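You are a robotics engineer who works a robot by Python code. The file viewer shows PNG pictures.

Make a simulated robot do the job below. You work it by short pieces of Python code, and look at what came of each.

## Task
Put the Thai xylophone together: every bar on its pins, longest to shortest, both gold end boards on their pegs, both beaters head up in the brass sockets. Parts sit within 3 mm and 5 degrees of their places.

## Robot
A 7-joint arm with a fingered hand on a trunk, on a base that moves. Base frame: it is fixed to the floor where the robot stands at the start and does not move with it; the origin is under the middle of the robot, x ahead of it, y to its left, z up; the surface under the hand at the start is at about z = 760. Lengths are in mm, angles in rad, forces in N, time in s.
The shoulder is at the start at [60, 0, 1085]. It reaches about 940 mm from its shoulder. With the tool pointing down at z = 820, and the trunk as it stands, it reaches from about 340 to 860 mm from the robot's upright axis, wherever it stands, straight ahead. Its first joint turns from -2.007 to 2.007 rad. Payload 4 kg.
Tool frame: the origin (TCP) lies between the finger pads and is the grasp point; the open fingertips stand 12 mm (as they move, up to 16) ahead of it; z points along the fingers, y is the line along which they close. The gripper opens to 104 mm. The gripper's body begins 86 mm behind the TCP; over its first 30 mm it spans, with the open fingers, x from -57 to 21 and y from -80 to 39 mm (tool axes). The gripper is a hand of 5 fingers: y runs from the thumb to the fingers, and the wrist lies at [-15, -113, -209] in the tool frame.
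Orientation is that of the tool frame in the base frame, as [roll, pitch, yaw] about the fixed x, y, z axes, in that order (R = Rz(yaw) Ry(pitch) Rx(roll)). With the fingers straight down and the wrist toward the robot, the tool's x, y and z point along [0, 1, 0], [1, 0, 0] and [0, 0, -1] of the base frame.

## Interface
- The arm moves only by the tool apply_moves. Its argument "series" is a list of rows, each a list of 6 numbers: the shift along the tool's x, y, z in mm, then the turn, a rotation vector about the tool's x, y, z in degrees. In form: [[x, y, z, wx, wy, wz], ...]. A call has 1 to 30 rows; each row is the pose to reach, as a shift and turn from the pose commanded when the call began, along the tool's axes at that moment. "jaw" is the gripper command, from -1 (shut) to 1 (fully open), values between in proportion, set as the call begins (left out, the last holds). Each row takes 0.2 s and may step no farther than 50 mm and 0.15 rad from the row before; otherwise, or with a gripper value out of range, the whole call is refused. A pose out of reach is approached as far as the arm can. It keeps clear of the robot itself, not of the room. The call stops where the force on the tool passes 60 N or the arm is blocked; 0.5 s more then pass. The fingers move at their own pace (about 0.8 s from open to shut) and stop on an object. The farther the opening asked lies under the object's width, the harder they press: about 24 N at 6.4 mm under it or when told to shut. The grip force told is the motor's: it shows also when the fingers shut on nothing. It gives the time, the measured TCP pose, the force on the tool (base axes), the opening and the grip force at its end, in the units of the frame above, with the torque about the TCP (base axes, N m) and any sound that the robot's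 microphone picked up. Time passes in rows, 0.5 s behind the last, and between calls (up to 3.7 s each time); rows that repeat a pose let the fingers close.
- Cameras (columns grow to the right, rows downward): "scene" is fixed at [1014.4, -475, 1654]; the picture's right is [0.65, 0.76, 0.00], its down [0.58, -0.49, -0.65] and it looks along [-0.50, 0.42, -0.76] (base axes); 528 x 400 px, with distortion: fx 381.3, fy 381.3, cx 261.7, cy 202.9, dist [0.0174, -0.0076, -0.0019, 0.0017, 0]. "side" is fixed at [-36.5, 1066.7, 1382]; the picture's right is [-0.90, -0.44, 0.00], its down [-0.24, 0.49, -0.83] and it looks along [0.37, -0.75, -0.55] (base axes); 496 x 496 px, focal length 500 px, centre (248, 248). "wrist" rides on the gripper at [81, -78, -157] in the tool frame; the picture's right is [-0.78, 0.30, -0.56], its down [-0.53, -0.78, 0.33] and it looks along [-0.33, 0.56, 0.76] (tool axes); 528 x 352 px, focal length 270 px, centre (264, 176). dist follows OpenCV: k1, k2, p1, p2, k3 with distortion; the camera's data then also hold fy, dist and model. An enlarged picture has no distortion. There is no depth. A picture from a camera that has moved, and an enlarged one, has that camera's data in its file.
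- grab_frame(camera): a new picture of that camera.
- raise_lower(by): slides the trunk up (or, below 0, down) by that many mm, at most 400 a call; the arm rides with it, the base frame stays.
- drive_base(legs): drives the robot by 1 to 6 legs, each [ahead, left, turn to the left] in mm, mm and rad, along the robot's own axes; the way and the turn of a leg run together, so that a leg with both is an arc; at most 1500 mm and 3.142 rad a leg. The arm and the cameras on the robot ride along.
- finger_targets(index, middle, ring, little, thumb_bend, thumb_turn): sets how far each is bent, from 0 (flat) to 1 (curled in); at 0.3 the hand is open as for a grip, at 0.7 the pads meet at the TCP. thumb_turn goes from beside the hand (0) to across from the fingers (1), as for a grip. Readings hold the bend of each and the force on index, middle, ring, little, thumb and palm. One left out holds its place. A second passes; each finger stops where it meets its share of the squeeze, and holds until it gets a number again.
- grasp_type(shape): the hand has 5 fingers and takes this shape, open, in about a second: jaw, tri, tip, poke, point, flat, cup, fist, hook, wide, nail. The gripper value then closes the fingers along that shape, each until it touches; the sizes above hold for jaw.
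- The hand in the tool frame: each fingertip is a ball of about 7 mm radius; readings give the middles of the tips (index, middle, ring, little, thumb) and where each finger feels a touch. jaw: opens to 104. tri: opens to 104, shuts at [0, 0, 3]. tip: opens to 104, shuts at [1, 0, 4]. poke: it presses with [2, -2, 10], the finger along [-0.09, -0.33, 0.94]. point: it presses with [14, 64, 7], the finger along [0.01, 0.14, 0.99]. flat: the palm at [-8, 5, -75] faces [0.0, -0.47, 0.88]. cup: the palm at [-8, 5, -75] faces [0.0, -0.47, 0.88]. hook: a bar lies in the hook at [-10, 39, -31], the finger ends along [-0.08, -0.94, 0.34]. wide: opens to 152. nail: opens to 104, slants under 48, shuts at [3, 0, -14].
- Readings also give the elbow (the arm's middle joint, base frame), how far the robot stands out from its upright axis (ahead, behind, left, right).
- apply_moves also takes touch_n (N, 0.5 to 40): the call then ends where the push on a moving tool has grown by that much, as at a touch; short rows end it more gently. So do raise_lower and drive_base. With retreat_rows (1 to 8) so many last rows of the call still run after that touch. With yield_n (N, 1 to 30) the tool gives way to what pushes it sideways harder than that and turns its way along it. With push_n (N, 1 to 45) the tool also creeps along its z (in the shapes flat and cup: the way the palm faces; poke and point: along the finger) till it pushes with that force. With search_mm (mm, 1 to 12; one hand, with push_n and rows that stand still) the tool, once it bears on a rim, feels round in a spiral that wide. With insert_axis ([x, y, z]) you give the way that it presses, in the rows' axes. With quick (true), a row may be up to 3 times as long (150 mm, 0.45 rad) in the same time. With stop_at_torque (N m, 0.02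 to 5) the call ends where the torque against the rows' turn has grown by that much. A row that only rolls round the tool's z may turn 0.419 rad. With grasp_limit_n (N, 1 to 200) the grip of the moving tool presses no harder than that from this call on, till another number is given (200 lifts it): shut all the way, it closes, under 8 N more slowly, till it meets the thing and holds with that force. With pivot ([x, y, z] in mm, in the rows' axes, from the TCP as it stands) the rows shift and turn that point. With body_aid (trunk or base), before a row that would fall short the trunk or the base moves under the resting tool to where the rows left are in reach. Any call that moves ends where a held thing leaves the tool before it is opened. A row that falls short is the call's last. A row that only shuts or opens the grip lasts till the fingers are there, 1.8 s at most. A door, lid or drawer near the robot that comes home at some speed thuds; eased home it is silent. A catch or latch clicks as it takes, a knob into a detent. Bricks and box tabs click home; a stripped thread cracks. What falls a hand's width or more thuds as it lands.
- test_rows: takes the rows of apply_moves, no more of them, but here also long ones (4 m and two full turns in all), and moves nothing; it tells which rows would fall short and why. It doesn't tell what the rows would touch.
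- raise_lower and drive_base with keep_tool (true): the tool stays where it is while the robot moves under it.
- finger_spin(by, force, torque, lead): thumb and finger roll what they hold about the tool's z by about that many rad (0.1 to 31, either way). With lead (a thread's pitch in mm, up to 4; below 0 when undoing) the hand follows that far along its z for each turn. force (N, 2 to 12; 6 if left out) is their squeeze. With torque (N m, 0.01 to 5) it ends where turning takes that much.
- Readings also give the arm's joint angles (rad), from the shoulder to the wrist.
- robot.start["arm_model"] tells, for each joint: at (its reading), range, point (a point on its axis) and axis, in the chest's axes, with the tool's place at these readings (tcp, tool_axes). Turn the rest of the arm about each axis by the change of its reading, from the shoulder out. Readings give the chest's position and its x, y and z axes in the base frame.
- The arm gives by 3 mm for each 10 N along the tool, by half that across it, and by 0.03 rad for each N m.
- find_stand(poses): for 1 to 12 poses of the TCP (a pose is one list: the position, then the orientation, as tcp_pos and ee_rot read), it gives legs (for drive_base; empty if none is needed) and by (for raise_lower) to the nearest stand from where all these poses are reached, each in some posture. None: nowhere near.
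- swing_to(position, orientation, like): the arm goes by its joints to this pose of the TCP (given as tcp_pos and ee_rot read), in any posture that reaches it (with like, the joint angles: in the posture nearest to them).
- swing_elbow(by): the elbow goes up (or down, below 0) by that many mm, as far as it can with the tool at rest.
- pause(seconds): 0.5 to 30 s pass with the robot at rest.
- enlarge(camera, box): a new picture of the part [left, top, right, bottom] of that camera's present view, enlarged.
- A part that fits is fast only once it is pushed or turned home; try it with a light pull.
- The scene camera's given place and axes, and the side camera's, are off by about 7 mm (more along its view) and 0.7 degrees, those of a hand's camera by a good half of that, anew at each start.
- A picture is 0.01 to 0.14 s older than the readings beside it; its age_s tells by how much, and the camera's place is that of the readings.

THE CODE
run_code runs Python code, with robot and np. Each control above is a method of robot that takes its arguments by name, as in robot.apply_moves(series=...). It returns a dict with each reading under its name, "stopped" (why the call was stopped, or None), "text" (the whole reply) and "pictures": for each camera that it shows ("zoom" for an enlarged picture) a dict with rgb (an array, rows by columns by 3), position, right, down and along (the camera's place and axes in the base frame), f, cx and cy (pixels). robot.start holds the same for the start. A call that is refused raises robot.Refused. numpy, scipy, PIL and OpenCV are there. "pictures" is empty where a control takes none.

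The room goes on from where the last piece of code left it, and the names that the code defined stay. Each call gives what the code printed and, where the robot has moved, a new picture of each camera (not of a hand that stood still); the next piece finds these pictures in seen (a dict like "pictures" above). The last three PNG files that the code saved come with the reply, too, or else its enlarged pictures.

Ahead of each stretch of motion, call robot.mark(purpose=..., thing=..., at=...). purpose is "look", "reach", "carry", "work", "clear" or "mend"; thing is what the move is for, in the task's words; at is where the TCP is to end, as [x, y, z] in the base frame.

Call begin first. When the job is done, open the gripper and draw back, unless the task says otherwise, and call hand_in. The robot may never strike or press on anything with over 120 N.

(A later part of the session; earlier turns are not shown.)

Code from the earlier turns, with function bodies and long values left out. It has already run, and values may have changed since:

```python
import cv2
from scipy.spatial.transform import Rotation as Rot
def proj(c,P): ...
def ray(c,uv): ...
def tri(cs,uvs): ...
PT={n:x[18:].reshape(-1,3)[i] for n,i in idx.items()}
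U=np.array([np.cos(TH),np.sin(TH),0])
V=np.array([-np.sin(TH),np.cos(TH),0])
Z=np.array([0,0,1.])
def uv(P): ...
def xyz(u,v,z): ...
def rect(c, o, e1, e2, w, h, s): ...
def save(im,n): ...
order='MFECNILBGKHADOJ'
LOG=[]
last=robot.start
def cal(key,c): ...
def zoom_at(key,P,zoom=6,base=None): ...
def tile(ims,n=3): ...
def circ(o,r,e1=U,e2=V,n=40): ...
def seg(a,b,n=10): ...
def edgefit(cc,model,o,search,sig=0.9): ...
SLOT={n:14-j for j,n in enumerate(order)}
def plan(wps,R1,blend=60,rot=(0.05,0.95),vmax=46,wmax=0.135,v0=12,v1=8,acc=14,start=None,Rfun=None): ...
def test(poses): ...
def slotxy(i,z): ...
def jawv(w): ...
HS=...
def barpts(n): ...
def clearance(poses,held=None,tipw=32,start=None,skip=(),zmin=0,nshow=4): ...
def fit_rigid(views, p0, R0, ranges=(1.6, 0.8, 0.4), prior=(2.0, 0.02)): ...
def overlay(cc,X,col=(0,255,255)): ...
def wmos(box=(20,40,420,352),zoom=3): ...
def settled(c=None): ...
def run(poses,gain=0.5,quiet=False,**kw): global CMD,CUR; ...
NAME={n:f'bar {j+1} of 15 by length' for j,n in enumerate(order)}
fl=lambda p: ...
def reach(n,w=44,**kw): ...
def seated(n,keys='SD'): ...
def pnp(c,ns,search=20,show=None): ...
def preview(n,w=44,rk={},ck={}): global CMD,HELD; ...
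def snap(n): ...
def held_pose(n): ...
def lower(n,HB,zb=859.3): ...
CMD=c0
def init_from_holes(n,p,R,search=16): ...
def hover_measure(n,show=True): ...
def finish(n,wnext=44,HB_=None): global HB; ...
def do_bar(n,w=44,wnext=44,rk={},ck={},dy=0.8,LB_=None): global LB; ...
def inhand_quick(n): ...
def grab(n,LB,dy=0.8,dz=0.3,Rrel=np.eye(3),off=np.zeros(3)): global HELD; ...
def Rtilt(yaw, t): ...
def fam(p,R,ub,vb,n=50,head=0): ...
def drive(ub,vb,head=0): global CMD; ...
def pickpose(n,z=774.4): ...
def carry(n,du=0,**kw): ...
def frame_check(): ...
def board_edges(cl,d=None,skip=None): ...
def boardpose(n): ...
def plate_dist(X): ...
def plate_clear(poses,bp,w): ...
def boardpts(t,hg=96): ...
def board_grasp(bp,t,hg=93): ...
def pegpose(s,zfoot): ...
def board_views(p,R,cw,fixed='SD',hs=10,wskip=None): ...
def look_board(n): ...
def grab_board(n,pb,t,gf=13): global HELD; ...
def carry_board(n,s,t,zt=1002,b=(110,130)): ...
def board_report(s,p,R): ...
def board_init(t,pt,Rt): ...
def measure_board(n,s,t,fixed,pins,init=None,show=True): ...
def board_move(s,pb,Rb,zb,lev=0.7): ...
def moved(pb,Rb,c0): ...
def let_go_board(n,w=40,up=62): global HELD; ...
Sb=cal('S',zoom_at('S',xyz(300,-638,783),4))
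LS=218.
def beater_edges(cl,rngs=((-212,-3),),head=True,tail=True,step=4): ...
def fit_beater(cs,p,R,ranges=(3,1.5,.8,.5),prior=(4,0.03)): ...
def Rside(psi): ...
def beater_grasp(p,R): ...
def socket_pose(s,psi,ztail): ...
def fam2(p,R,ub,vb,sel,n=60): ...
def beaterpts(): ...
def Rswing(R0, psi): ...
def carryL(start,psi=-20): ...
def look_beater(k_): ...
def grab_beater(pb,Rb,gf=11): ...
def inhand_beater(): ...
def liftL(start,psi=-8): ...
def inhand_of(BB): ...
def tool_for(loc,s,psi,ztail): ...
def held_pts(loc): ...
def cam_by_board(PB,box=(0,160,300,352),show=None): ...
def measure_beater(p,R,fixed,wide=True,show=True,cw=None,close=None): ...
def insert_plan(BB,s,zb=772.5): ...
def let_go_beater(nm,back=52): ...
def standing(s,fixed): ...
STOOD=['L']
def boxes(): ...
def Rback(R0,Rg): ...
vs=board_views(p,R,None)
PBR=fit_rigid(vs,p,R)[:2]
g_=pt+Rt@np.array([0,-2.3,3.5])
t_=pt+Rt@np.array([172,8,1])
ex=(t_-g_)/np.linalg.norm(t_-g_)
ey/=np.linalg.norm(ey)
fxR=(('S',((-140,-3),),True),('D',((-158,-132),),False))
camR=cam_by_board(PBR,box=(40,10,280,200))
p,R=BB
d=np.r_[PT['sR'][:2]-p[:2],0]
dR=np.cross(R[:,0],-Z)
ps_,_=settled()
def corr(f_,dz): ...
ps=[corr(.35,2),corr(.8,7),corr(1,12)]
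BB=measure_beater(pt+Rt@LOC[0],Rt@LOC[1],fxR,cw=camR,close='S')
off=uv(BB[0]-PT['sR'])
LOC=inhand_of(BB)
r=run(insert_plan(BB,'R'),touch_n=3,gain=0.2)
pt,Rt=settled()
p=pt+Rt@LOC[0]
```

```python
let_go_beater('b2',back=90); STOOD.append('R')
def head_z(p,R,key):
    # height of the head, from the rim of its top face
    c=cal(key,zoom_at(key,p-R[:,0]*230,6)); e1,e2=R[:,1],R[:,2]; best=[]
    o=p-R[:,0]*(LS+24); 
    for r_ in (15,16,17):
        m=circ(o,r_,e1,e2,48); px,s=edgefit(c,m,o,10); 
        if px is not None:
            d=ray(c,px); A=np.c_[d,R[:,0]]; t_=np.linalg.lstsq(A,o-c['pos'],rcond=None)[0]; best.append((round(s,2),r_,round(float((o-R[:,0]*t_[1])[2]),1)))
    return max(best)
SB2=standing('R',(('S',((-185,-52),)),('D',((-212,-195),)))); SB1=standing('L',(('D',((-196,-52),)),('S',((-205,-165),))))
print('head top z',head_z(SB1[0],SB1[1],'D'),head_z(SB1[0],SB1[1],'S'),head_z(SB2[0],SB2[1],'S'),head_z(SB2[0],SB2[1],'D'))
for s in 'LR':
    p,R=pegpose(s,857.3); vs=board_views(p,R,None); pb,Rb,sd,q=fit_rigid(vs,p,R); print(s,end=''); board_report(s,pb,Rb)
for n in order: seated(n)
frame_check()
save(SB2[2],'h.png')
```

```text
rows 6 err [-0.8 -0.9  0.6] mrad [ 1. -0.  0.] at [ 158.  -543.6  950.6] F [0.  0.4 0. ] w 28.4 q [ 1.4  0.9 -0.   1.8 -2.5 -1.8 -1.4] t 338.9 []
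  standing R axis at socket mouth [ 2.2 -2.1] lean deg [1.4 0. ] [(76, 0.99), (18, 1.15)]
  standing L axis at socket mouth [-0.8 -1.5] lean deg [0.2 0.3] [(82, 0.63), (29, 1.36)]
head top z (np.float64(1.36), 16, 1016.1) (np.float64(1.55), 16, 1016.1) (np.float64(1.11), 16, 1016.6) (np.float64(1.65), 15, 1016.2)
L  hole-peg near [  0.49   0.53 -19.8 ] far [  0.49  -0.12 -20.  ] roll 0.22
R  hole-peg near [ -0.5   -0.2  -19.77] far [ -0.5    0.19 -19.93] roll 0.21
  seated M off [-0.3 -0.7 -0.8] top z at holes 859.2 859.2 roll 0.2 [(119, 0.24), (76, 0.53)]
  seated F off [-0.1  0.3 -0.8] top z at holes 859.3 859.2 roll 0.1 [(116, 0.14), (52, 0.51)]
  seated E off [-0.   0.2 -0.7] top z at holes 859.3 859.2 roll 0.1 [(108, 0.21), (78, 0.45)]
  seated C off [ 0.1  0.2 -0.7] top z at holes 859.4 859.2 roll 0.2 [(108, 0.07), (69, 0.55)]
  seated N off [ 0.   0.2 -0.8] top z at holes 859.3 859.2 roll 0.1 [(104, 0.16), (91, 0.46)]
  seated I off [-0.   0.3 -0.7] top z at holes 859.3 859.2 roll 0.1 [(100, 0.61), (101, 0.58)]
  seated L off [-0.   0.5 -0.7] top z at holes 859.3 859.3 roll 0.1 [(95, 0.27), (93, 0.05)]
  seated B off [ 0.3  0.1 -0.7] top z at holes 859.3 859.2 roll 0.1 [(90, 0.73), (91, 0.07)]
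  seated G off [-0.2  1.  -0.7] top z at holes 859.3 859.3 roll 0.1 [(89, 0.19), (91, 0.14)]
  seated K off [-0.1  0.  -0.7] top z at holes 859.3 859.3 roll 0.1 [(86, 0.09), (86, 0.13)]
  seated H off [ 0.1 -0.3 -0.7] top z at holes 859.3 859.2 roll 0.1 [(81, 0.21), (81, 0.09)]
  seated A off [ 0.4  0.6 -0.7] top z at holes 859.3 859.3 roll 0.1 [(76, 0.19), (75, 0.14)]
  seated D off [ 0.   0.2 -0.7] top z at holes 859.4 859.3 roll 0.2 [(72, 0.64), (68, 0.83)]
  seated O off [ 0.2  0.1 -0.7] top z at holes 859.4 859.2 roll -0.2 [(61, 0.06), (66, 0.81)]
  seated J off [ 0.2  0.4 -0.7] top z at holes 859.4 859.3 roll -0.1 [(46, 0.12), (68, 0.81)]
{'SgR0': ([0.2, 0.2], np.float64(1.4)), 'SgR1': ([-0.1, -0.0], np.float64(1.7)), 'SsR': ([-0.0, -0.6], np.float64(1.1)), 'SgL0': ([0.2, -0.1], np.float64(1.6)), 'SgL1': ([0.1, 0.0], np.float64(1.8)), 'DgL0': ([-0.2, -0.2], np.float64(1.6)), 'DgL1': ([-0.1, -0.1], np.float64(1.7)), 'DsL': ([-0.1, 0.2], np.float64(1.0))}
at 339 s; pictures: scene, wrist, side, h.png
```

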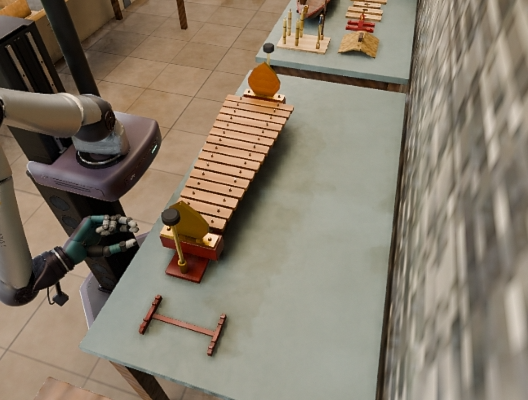

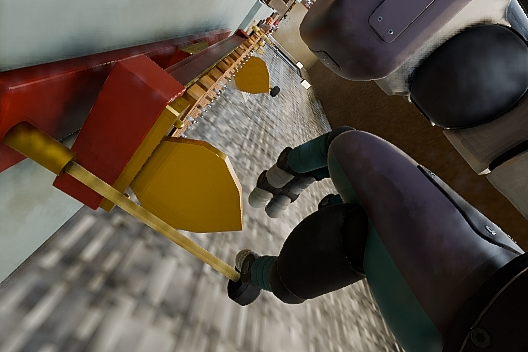

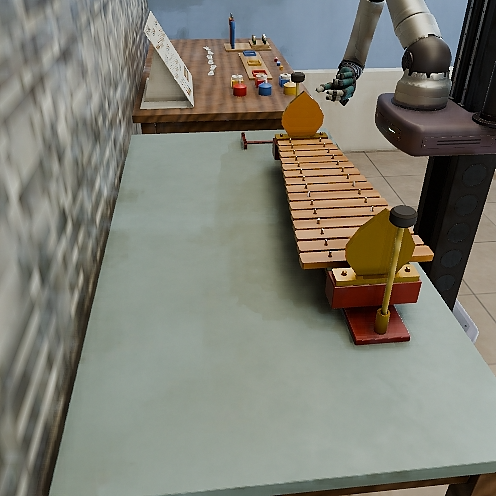

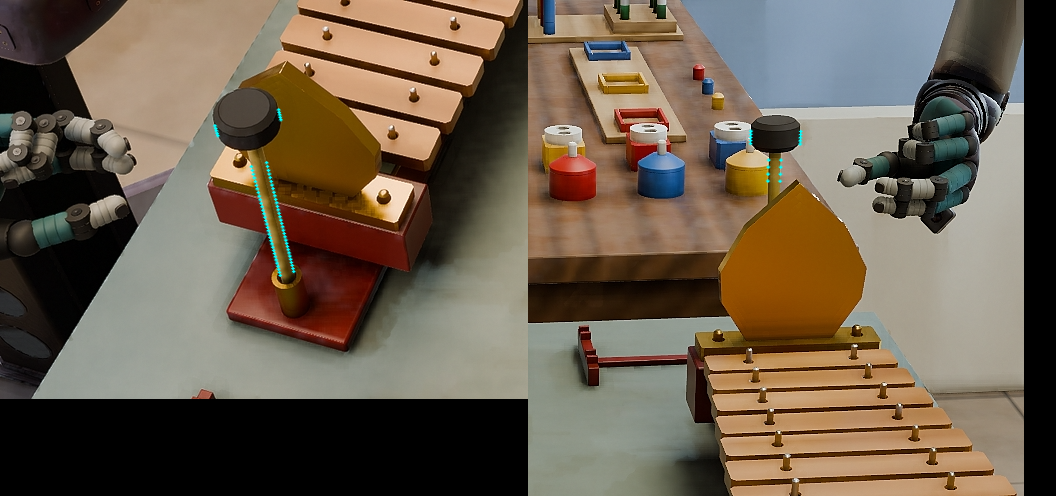

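```python
def head_pos(s,guess):
    cs=[cal(key,zoom_at(key,guess,6)) for key in 'SD']; o=guess.copy()
    for it in range(2):
        px=[]
        for c in cs:
            a=circ(o,15.8,n=48); d=c['pos']-o; d[2]=0; d/=np.linalg.norm(d); sd_=np.cross(Z,d)
            l=[seg(o+sg*sd_*20-Z*7,o+sg*sd_*20-Z*17,10) for sg in (-1,1)]
            px.append(edgefit(c,(np.vstack([a[0],l[0][0],l[1][0]]),np.vstack([a[1],l[0][1],l[1][1]])),o,10 if it==0 else 3)[0])
        o=tri(cs,px)
    print(s,'head top',uv(o).round(1),'off axis',uv(o-PT['s'+s])[:2].round(1),'resid px',[round(float(np.linalg.norm(proj(c,o)-p_)),1) for c,p_ in zip(cs,px)])
    ims=[]
    for c in cs:
        im=overlay(c,circ(o,15.8,n=32)[0]); x_,y_=proj(c,o).astype(int); ims.append(cv2.resize(im[max(y_-70,0):y_+110,max(x_-90,0):x_+90],None,fx=1.6,fy=1.6))
    return o,ims
HR,i1=head_pos('R',SB2[0]-SB2[1][:,0]*242+Z*1.5); HL,i2=head_pos('L',SB1[0]-SB1[1][:,0]*242+Z*1.5)
save(tile(i1+i2,4),'h.png')
```

```text
R head top [ 249.1 -505.9 1016. ] off axis [ 6.9 -2.2] resid px [0.2, 0.1]
L head top [ 238.2  285.3 1016.2] off axis [-0.3 -0.7] resid px [0.1, 0.3]
at 339 s; pictures: h.png
```

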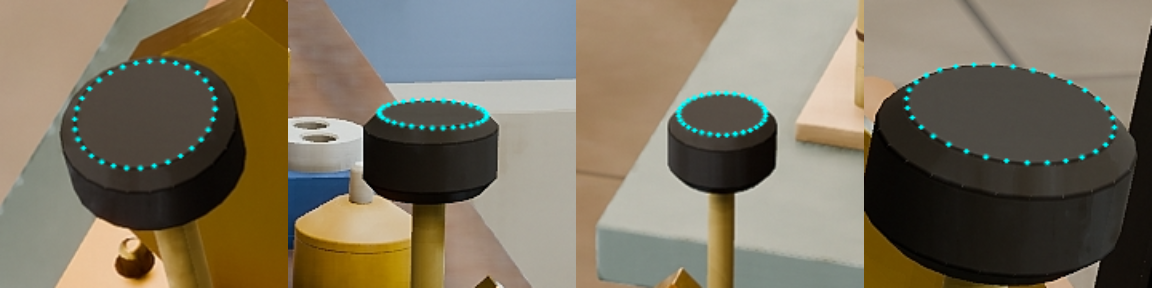

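```python
def axis_from_head(s,H):
    piv=np.r_[PT['s'+s][:2],795.]; d=(H-piv)/np.linalg.norm(H-piv); return piv,d
piv,d=axis_from_head('R',HR); sh=piv+d*(946-795)/d[2]
pc_,Rc_=settled(); t=CMD[0]+(sh-Rc_[:,2]*3.5+Rc_[:,1]*1.0-pc_)
ps=plan([t],CMD[1],v0=16,v1=5,vmax=28); print(len(ps),plate_clear(ps,PBR,30),test(ps).split('\n')[0])
robot.mark(purpose='mend',thing=NAME['b2'],at=fl(t))
r=run(ps,gain=0.2); assert r['stopped'] is None
pt,Rt=settled(); HR,_=head_pos('R',HR); piv,d=axis_from_head('R',HR); sh=piv+d*(pt[2]-795)/d[2]; loc=Rt.T@(sh-pt); print('shaft in hand',loc)
if abs(loc[2]-3.5)<2.5 and abs(loc[1]+1)<3:
    r=run([CMD,CMD],jaw=-1,grasp_limit_n=4,gain=0.2); print(r['finger forces'],r.get('touch'),r['fingertips'])
    HR,i1=head_pos('R',HR); save(tile(i1+[zoom_at('S',sh,6)['rgb']],3),'h.png')
```

```text
6 (16.4, 5, 5) every row is in reach
 rows 6 err [-1.6 -0.6 -0.9] mrad [-1. -1. -0.] at [ 242.1 -506.   944.8] F [-0.2 -0.8  0. ] w 28.4 q [ 1.3  0.9  0.1  1.9 -2.3 -1.7 -1.3] t 340.5 []
R head top [ 249.1 -506.  1015.9] off axis [ 6.9 -2.3] resid px [0.2, 0.1]
shaft in hand [ 0.08 -1.5   4.58]
 rows 2 err [-1.1 -0.2 -0.4] mrad [-1. -1. -0.] at [ 242.3 -505.8  945.1] F [ 0.8  0.5 -0.9] w 0.6 q [ 1.3  0.9  0.1  1.9 -2.3 -1.7 -1.3] t 342.5 []
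[3.2, 2.1, 0.0, 0.0, 5.5, 0.0] [[9.2, 5.2, 4.4], [-7.6, 3.5, 3.7], None, None, [0.2, -4.9, 3.6]] [[8.8, 10.9, 5.2], [-9.6, 8.5, 3.7], [-24.9, -7.3, -61.1], [-36.6, -7.8, -66.0], [0.2, -10.0, 3.9]]
R head top [ 249.7 -503.  1016.5] off axis [7.6 0.7] resid px [0.2, 0.1]
at 343 s; pictures: scene, wrist, side, h.png
```

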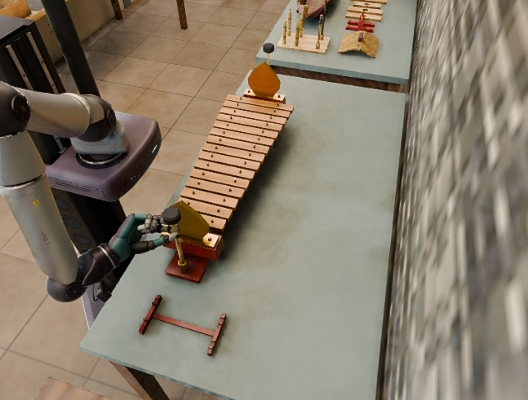

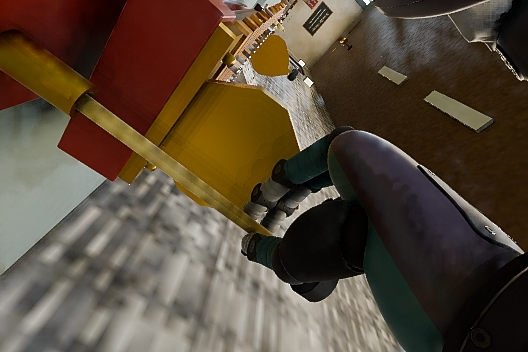

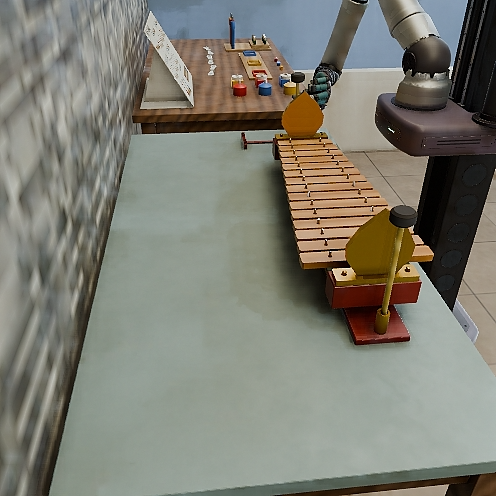

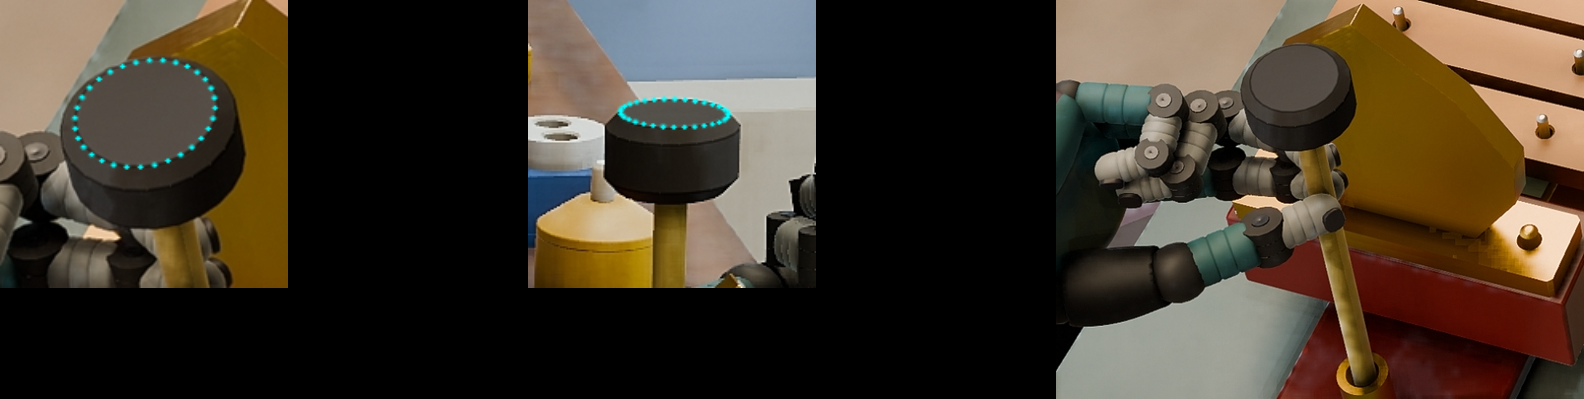

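```python
def upright(HR,dz=0.8,n=3):
    piv,d=axis_from_head('R',HR); dR=np.cross(d,Z); pt,_=settled(); ps=[]
    for f_ in np.linspace(0,1,n+1)[1:]:
        Rd=Rot.from_rotvec(dR*f_).as_matrix(); ps.append((CMD[0]+Rd@(pt-piv)-(pt-piv)-Z*dz*f_,Rd@CMD[1]))
    return ps
r=run(upright(HR),touch_n=4,gain=0); print(r['finger forces'],r.get('touch'))
HR,i1=head_pos('R',np.r_[PT['sR'][:2],1016.1]); save(tile(i1,2),'h.png')
```

```text
rows 3 err [ 0.1 -0.2  0.1] mrad [ 1. -1. -0.] at [ 238.2 -506.2  944.6] F [-0.5 -0.4 -0.1] w 0.6 q [ 1.3  0.9  0.1  1.9 -2.3 -1.7 -1.4] t 343.8 []
[3.3, 2.4, 0.1, 0.0, 5.5, 0.1] [[9.1, 4.8, 5.0], [-7.5, 3.3, 3.6], None, None, [-0.3, -4.6, 4.1]]
R head top [ 241.6 -503.2 1016.4] off axis [-0.6  0.5] resid px [0.8, 0.6]
at 344 s; pictures: scene, wrist, side, h.png
```

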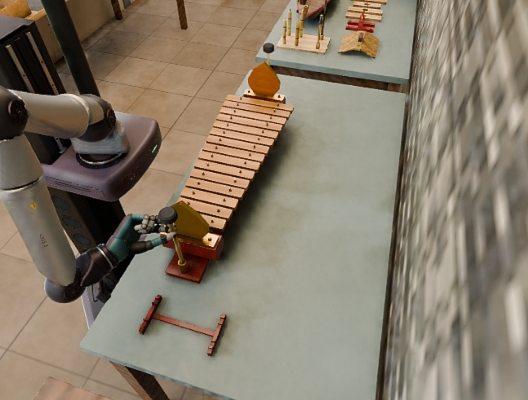

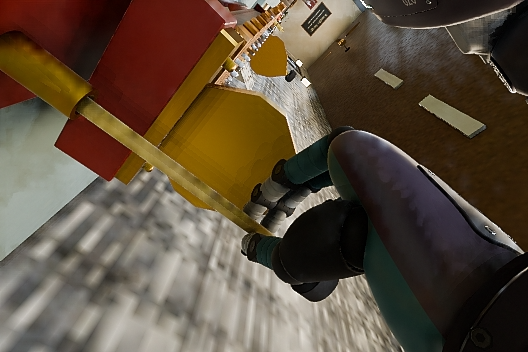

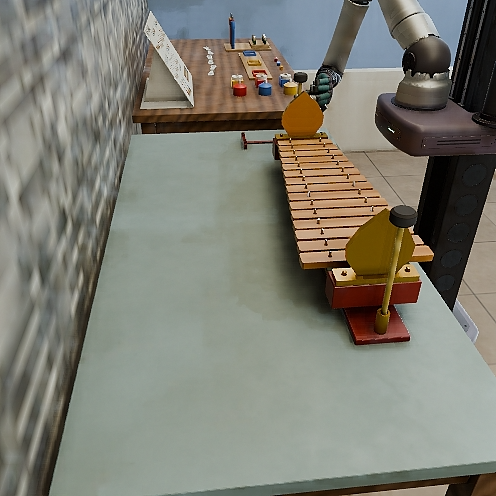

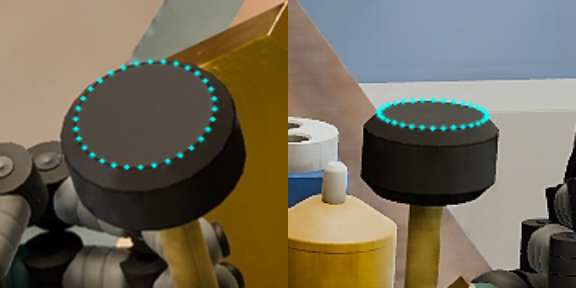

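```python
robot.mark(purpose='clear',thing=NAME['b2'],at=fl(CMD[0]-CMD[1][:,2]*90*[1,1,0]))
r=run([CMD,CMD],jaw=jawv(28),gain=0)
HR,i1=head_pos('R',HR); save(tile(i1,2),'h.png')
```

```text
rows 2 err [ 0.2 -0.1 -0.1] mrad [ 0. -1. -0.] at [ 238.3 -506.2  944.4] F [-0.2  0.  -0.5] w 29.0 q [ 1.3  0.9  0.1  1.9 -2.3 -1.7 -1.4] t 345.4 []
R head top [ 235.5 -503.9 1016.2] off axis [-6.6 -0.2] resid px [1.1, 0.9]
at 346 s; pictures: scene, wrist, side, h.png
```

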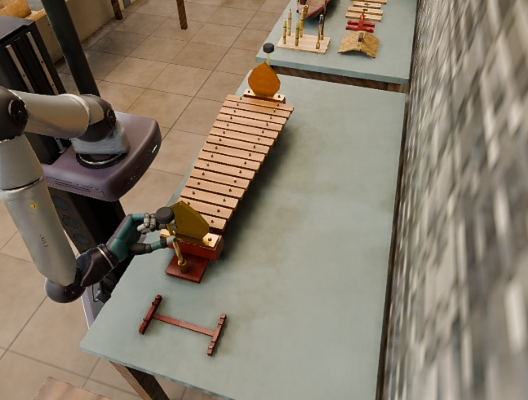

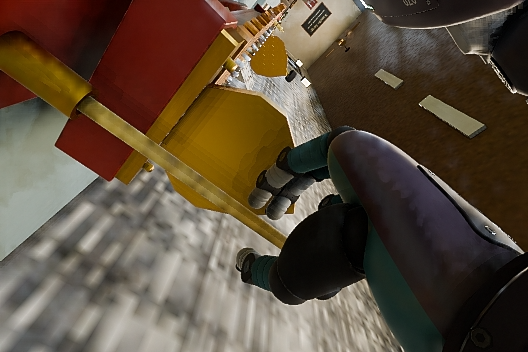

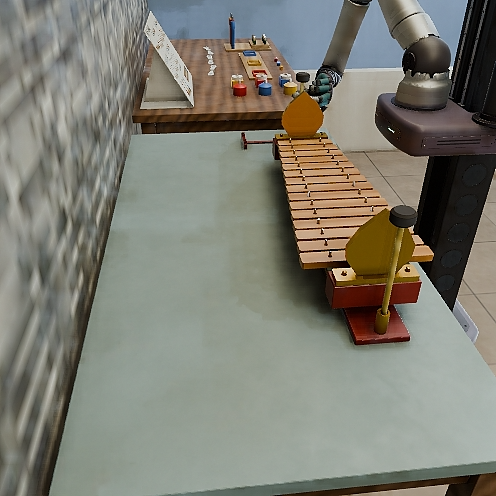

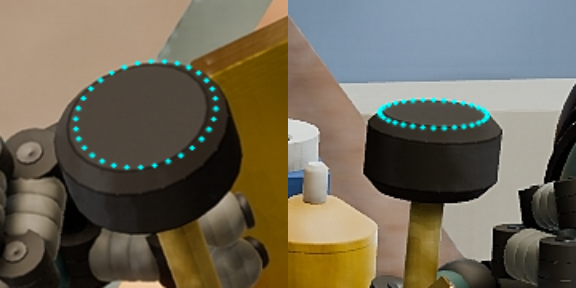

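```python
HR,i1=head_pos('R',HR); HR,i1=head_pos('R',HR); print(last['fingertips'])
p0,R0=CMD; Rp=R0@Rot.from_euler('y',25,degrees=True).as_matrix(); print('z axis',uv(Rp[:,2]))
tipI=np.array(last['fingertips'][0]); top=HR+Z*(7+5)-Rp@tipI
back=-R0[:,2]*[1,1,0]*52
ps=plan([p0+back,np.r_[(p0+back)[:2],top[2]+8],top+Z*8,top],Rp,blend=[(14,20),(20,25),(15,8)],rot=(60,-15),v0=12,v1=5,vmax=26)
def head_clear(ps,H,w=28):
    S_=np.vstack([HS,[np.r_[t_,7.5] for t_ in last['fingertips']]]); out=[]; q=[CMD]+ps
    for j in range(len(q)-1):
        for f_ in (.25,.5,.75,1):
            X=q[j][0]*(1-f_)+q[j+1][0]*f_+S_[:,:3]@q[j+1][1].T-H; rr=np.linalg.norm(X[:,:2],axis=1)
            dh=np.hypot(np.maximum(rr-20,0),np.maximum(np.abs(X[:,2]+12)-12,0))-S_[:,3]; out.append((round(float(dh.min()),1),j,int(dh.argmin())))
    return sorted(out)[:1],min(o for o in out if o[1]<len(ps)-3)
print(len(ps),head_clear(ps,HR),plate_clear(ps,PBR,28),test(ps).split('\n')[0]); save(tile(i1,2),'h.png')
```

```text
R head top [ 234.6 -505.  1016.3] off axis [-7.6 -1.3] resid px [1.1, 0.9]
R head top [ 234.5 -505.2 1016.3] off axis [-7.7 -1.5] resid px [1.3, 1.0]
[[9.7, 21.3, 4.0], [-9.0, 20.3, 3.9], [-25.0, -7.1, -54.8], [-35.7, -7.7, -62.7], [0.5, -22.7, 2.9]]
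z axis [ 0.83  0.38 -0.4 ]
10 ([(4.5, 9, 18)], (17.0, 6, 18)) (22.5, 0, 5) every row is in reach
at 346 s; pictures: scene, wrist, side, h.png
```

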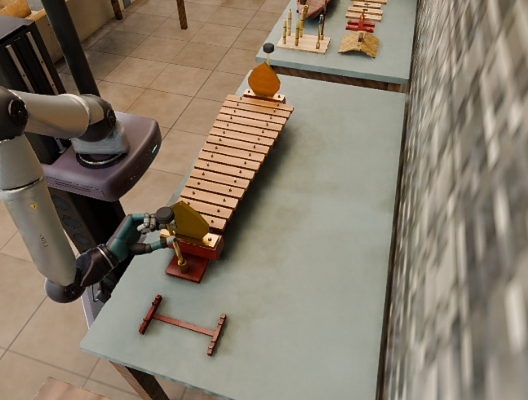

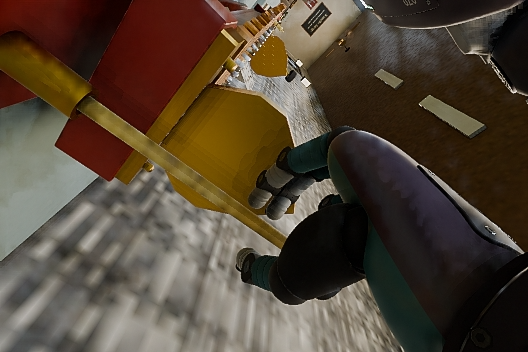

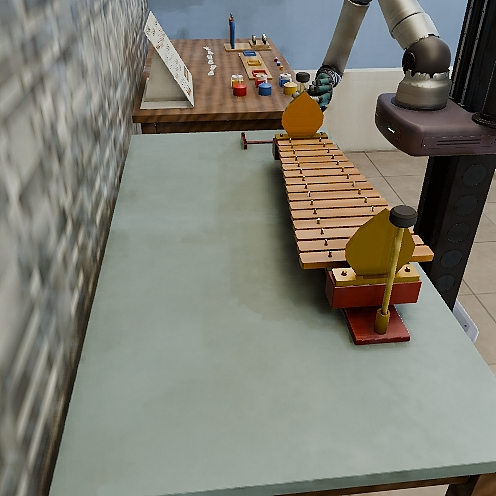

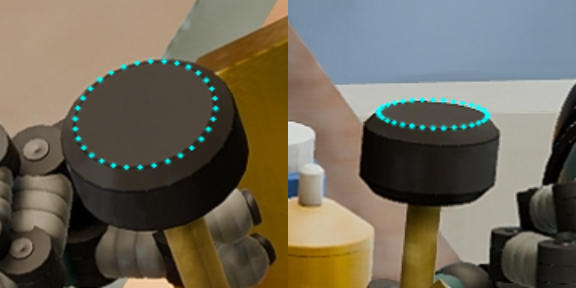

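```python
robot.mark(purpose='mend',thing=NAME['b2'],at=fl(top-Z*6+np.r_[PT['sR'][:2]-HR[:2],0]))
r=run(ps,gain=0.3); assert r['stopped'] is None
pt,Rt=settled(); tp=pt+Rt@np.array(r['fingertips'][0]); print('tip over head',uv(tp-HR))
d=np.r_[(HR-tp)[:2],0]; h=tp[2]-HR[2]-7
r=run([(CMD[0]+d*min(1,(j+1)/2)-Z*(h+3.0)*(j+1)/6,CMD[1]) for j in range(6)],touch_n=2,gain=0,quiet=True); print(r['finger forces'],r.get('touch'),uv(r['wrist_force']))
HR,i1=head_pos('R',HR); save(tile(i1,2),'h.png')
```

```text
rows 10 err [0.8 1.2 0.1] mrad [ 2. -4.  0.] at [ 244.6 -522.1 1040.6] F [-0.9  0.1  0.3] w 28.9 q [ 1.2  0.5  0.   1.9 -2.3 -1.7 -0.8] t 348.4 []
tip over head [ 0.86  1.24 12.05]
STOPPED stopped in row 6: the force on the tool changed by as much as was asked; the commanded pose now lies on the row's line, as far along as the tool got at [ 242.27 -524.1  1033.41]
time: 350.4
tcp_pos: [487.6, -311.7, 1034.9]
ee_rot: [-2.936, 1.158, -1.917]
wrist_force: [-1.3, -0.2, 2.6]
torque: [0.04, 0.03, 0.03]
grip_width: 28.5
gripper_force: 0.1
shape: tri
bend: [0.6, 0.6, 0.95, 0.96, 0.59, 1.0]
finger forces: [1.8, 0.0, 0.0, 0.0, 0.0, 0.1]
fingertips: [[9.7, 21.3, 4.0], [-9.0, 20.3, 3.9], [-25.0, -7.1, -54.8], [-35.8, -8.4, -60.6], [0.5, -22.7, 2.9]]
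touch: [[12.8, 21.5, 11.8], -, -, -, -]
joint angles: [1.155, 0.48, 0.0, 1.904, -2.346, -1.726, -0.834]
elbow: [281.3, -393.5, 1390.8]
joints allow a turn about the tool's z of: [3.84, -2.094]
trunk travel left (down, up): [-664.0, 326.0]
robot x, y, heading: [93.7, -336.6, 0.569]
stands out: [367.0, 276.0, 276.0, 428.0]
chest position: [98.2, -336.2, 1083.9]
chest axes: [[0.8419, 0.5396, -0.0005], [-0.5396, 0.8419, 0.0004], [0.0007, -0.0001, 1.0]]
stopped in row 6: the force on the tool changed by as much as was asked; the commanded pose now lies on the row's line, as far along as the tool got
[1.8, 0.0, 0.0, 0.0, 0.0, 0.1] [[12.8, 21.5, 11.8], None, None, None, None] [-1.2   0.53  2.6 ]
R head top [ 234.6 -505.1 1016.1] off axis [-7.6 -1.4] resid px [0.6, 0.4]
at 350 s; pictures: scene, wrist, side, h.png
```

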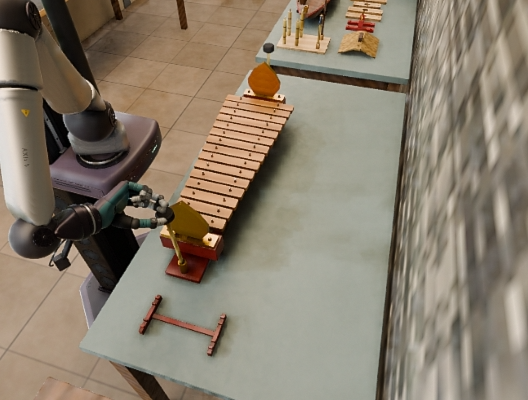

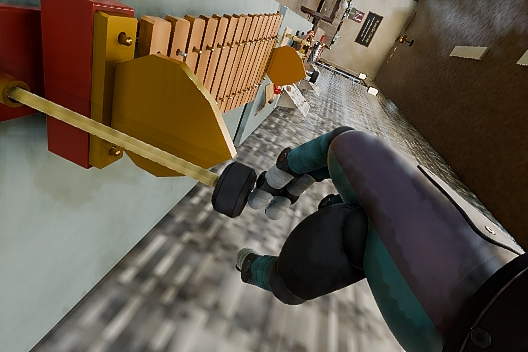

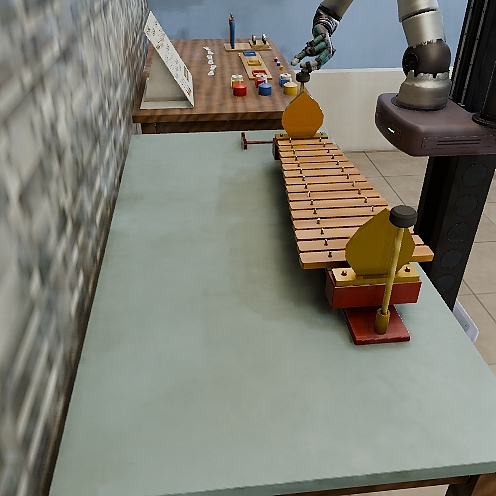

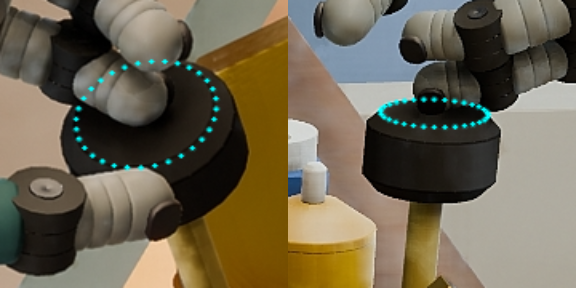

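```python
d=np.r_[PT['sR'][:2]-HR[:2],0]
r=run([(CMD[0]+d*f_-Z*0.6*min(1,2*f_),CMD[1]) for f_ in (.15,.4,.7,.92,1)],gain=0); print(r['finger forces'],r.get('touch'))
HR,i1=head_pos('R',np.r_[PT['sR'][:2],1016.1]); save(tile(i1,2),'h.png')
```

```text
rows 5 err [ 0.3 -2.1  0.2] mrad [-0. -1. -1.] at [ 250.2 -524.8 1033. ] F [ 0.2 -0.5  4.4] w 28.5 q [ 1.1  0.5  0.   1.9 -2.3 -1.7 -0.8] t 351.7 []
[4.3, 0.0, 0.0, 0.1, 0.0, 0.0] [[12.8, 20.9, 11.4], None, None, None, None]
R head top [ 241.1 -502.4 1017.3] off axis [-1.   1.3] resid px [3.9, 3.1]
at 352 s; pictures: scene, wrist, side, h.png
```

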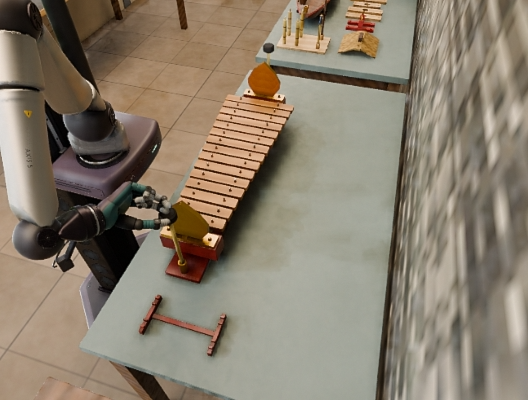

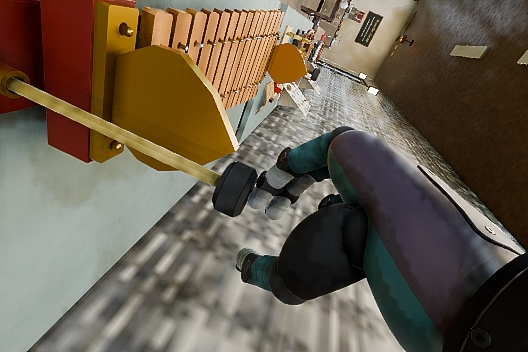

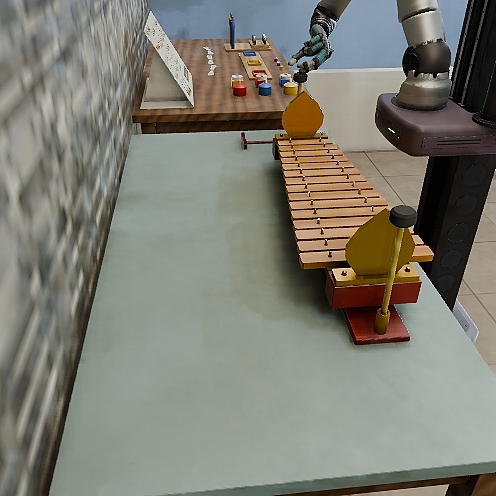

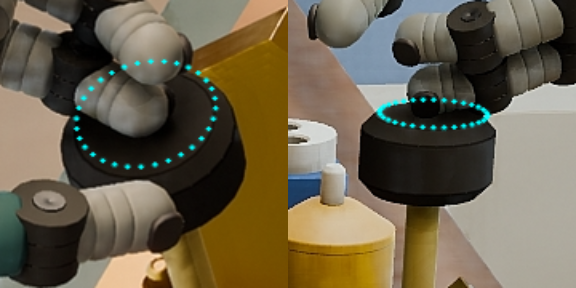

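```python
def shaft_lean():
    c=wmos((0,30,280,240),3); cw=cam_by_board(PBR,box=(80,30,260,190))(c); p=np.r_[PT['sR'][:2],774.]; R=Rside(0)
    cs=[(cw,dict(rngs=((-205,-55),),head=True,tail=False)),(cal('S',zoom_at('S',p+Z*140,5)),dict(rngs=((-150,-55),),head=False,tail=False,step=2)),(cal('D',zoom_at('D',p+Z*200,6)),dict(rngs=((-214,-198),),head=True,tail=False,step=1))]
    p,R,q,vs=fit_beater(cs,p,R,ranges=(3,2,1,.5),prior=(1.0,0.04))
    print('  off axis at tail',uv(p-PT['sR'])[:2].round(1),'middle',uv(p-R[:,0]*121-PT['sR'])[:2].round(1),'head top',uv(p-R[:,0]*242-PT['sR'])[:2].round(1),'lean deg',np.degrees(uv(-R[:,0])[:2]).round(2),q)
    return p,R,tile([cv2.resize(overlay(v[0],p+v[1]@R.T),None,fx=s_,fy=s_,interpolation=cv2.INTER_AREA) for v,s_ in zip(vs,(.6,1,.8))])
p,R,im=shaft_lean(); save(im,'h.png')
```

```text
cam by board [0.5 1.  2. ] [-1.  2. -1.] [(85, 0.15)]
  off axis at tail [ 0.6 -0.3] middle [ 0.3 -0.9] head top [-0.1 -1.6] lean deg [-0.18 -0.33] [(84, 1.01), (94, 0.62), (42, 1.31)]
at 352 s; pictures: h.png
```

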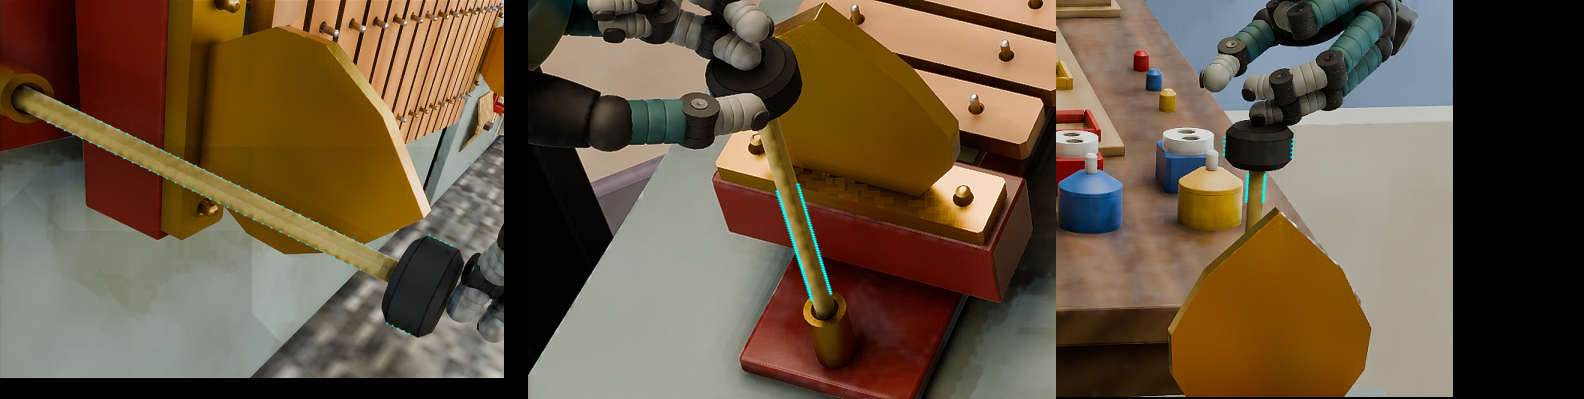

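```python
d=0.5*U+0.9*V; zs=[0,0.2,0.5,0.9,1.3,1.7,2.1,2.6,3.2,4.2,6,9,13,16]
robot.mark(purpose='clear',thing=NAME['b2'],at=fl(CMD[0]+Z*16))
r=run([(CMD[0]+d*min(1,(j+1)/2)+Z*z_,CMD[1]) for j,z_ in enumerate(zs)],gain=0); print(r['finger forces'])
HR,i1=head_pos('R',np.r_[PT['sR'][:2],1016.1]); p,R,im=shaft_lean(); save(tile(i1,2),'h.png')
```

```text
rows 14 err [-1.3 -0.4 -1.9] mrad [-4. -3. -0.] at [ 249.1 -522.2 1046.9] F [-0.5 -0.2 -0.2] w 28.6 q [ 1.1  0.5  0.   1.9 -2.3 -1.7 -0.8] t 354.8 []
[0.1, 0.1, 0.1, 0.1, 0.0, 0.0]
R head top [ 242.6 -503.4 1016.3] off axis [0.4 0.3] resid px [0.6, 0.5]
  cam by board [1.5 0.3 2.6] [-0.  3. -1.] [(83, 0.11)]
  off axis at tail [ 0.7 -0.4] middle [ 0.7 -0.3] head top [ 0.8 -0.2] lean deg [0.02 0.05] [(83, 1.0), (94, 0.63), (42, 1.47)]
at 355 s; pictures: scene, wrist, side, h.png
```

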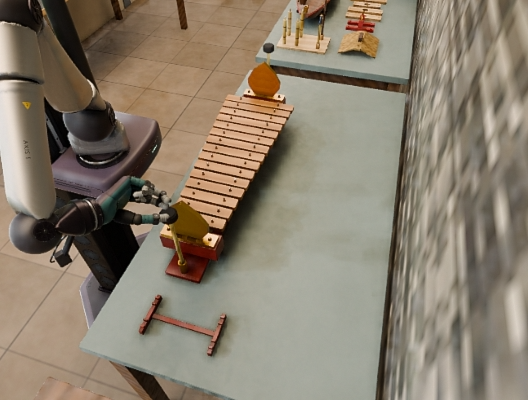

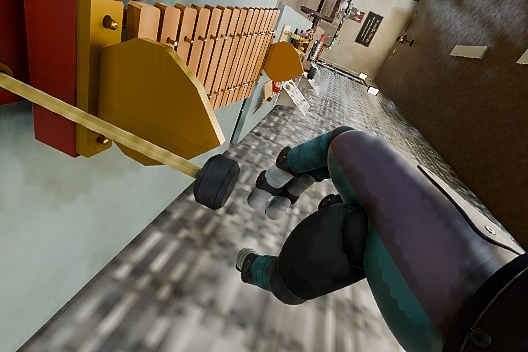

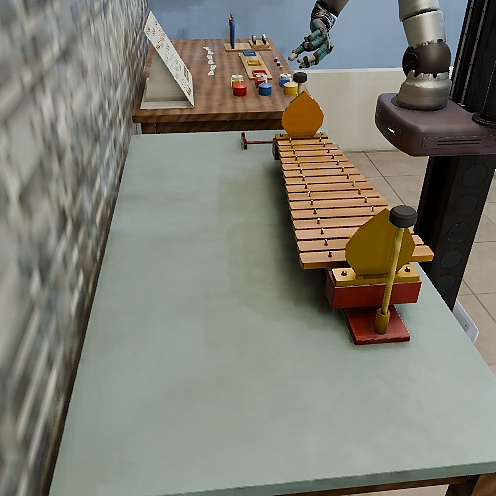

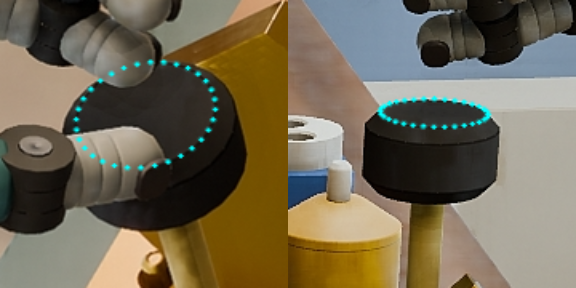

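```python
t=CMD[0]-CMD[1][:,2]*110+Z*25-V*15
ps=plan([CMD[0]+Z*25-CMD[1][:,2]*15,t],CMD[1],blend=[(20,40)],v0=14,v1=14); tx=test(ps).split('\n')[0]; print(len(ps),tx,clearance(ps,tipw=104)); assert tx.startswith('every')
robot.mark(purpose='clear',thing=NAME['b2'],at=fl(t)); r=run(ps,jaw=1)
head_pos('R',np.r_[PT['sR'][:2],1016.1]); head_pos('L',np.r_[PT['sL'][:2],1016.1])
for s in 'LR':
    p,R=pegpose(s,857.3); vs=board_views(p,R,None); pb,Rb,sd,q=fit_rigid(vs,p,R); print(s,end=''); board_report(s,pb,Rb)
import io,contextlib
with contextlib.redirect_stdout(io.StringIO()): fin=[seated(n) for n in order]
print('bars: worst offset mm',max(np.linalg.norm(pb-slotxy(SLOT[n],859.25)) for n,(pb,Rb) in zip(order,fin)).round(1))
Sn=cal('S',zoom_at('S',xyz(300,-638,783),4))
a=rect(Sb,xyz(300,-638,778),U,V,280,130,2); b=rect(Sn,xyz(300,-638,778),U,V,280,130,2)
print([l for L_ in LOG for l in L_['text'].split('\n') if any(w_ in l for w_ in ('thud','sound','click','crack'))])
save(np.hstack([a,b]),'b.png')
save(tile([zoom_at('S',xyz(240,-200,900),1.7)['rgb'],zoom_at('D',xyz(240,30,900),1.7)['rgb']],2),'h.png')
```

```text
6 every row is in reach [('headR', (15.0, 0, 18)), ('shaftR', (45.1, 0, 18)), ('Qtip', (47.4, 0, 18)), ('Qplate3', (63.3, 0, 18))]
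 rows 6 err [-1.7  0.5 -0.4] mrad [-3. -3. -1.] at [ 157.  -578.9 1116.7] F [-0.7  0.7 -0.4] w 99.2 q [ 1.5  0.4  0.1  1.7 -2.5 -2.  -0.8] t 356.5 []
R head top [ 242.6 -503.3 1016.4] off axis [0.5 0.4] resid px [0.7, 0.6]
L head top [ 238.2  285.4 1016.3] off axis [-0.3 -0.6] resid px [0.2, 0.4]
L  hole-peg near [  0.49   0.53 -19.8 ] far [  0.49  -0.12 -19.98] roll 0.20
R  hole-peg near [ -0.62  -0.52 -19.53] far [ -0.63   0.19 -19.98] roll 0.06
bars: worst offset mm 1.0
[]
at 357 s; pictures: scene, wrist, side, b.png, h.png
```

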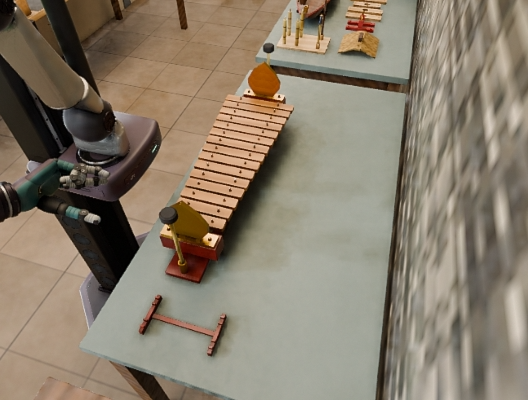

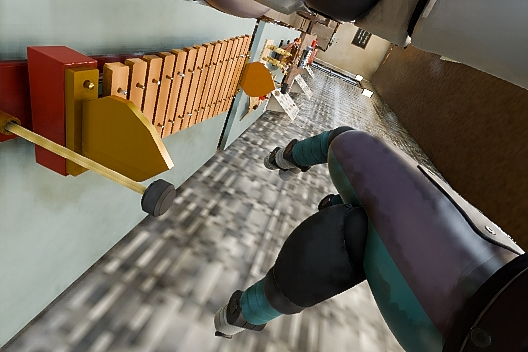

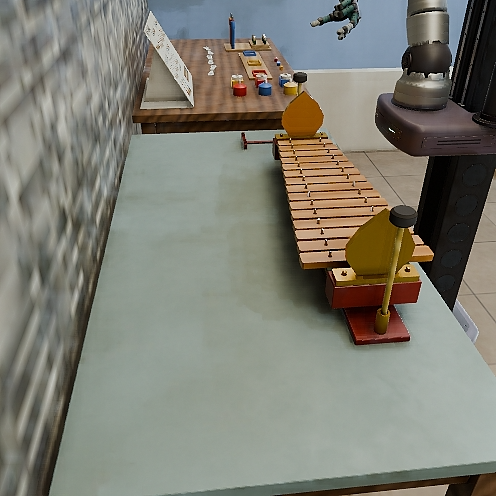

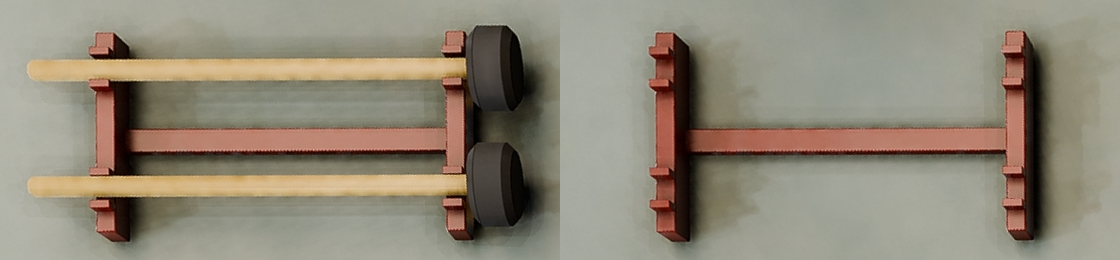

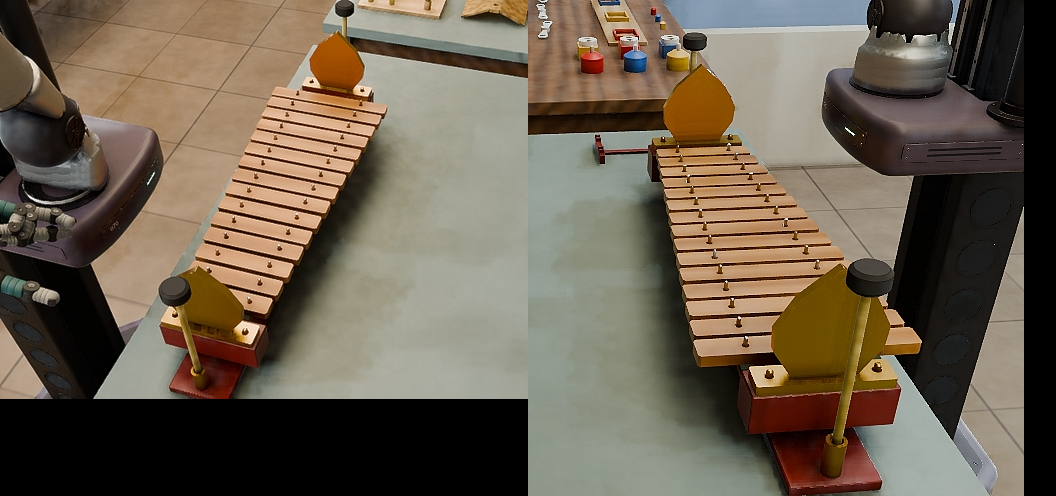

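Request:
hand_in()

```text
Handed in.
```

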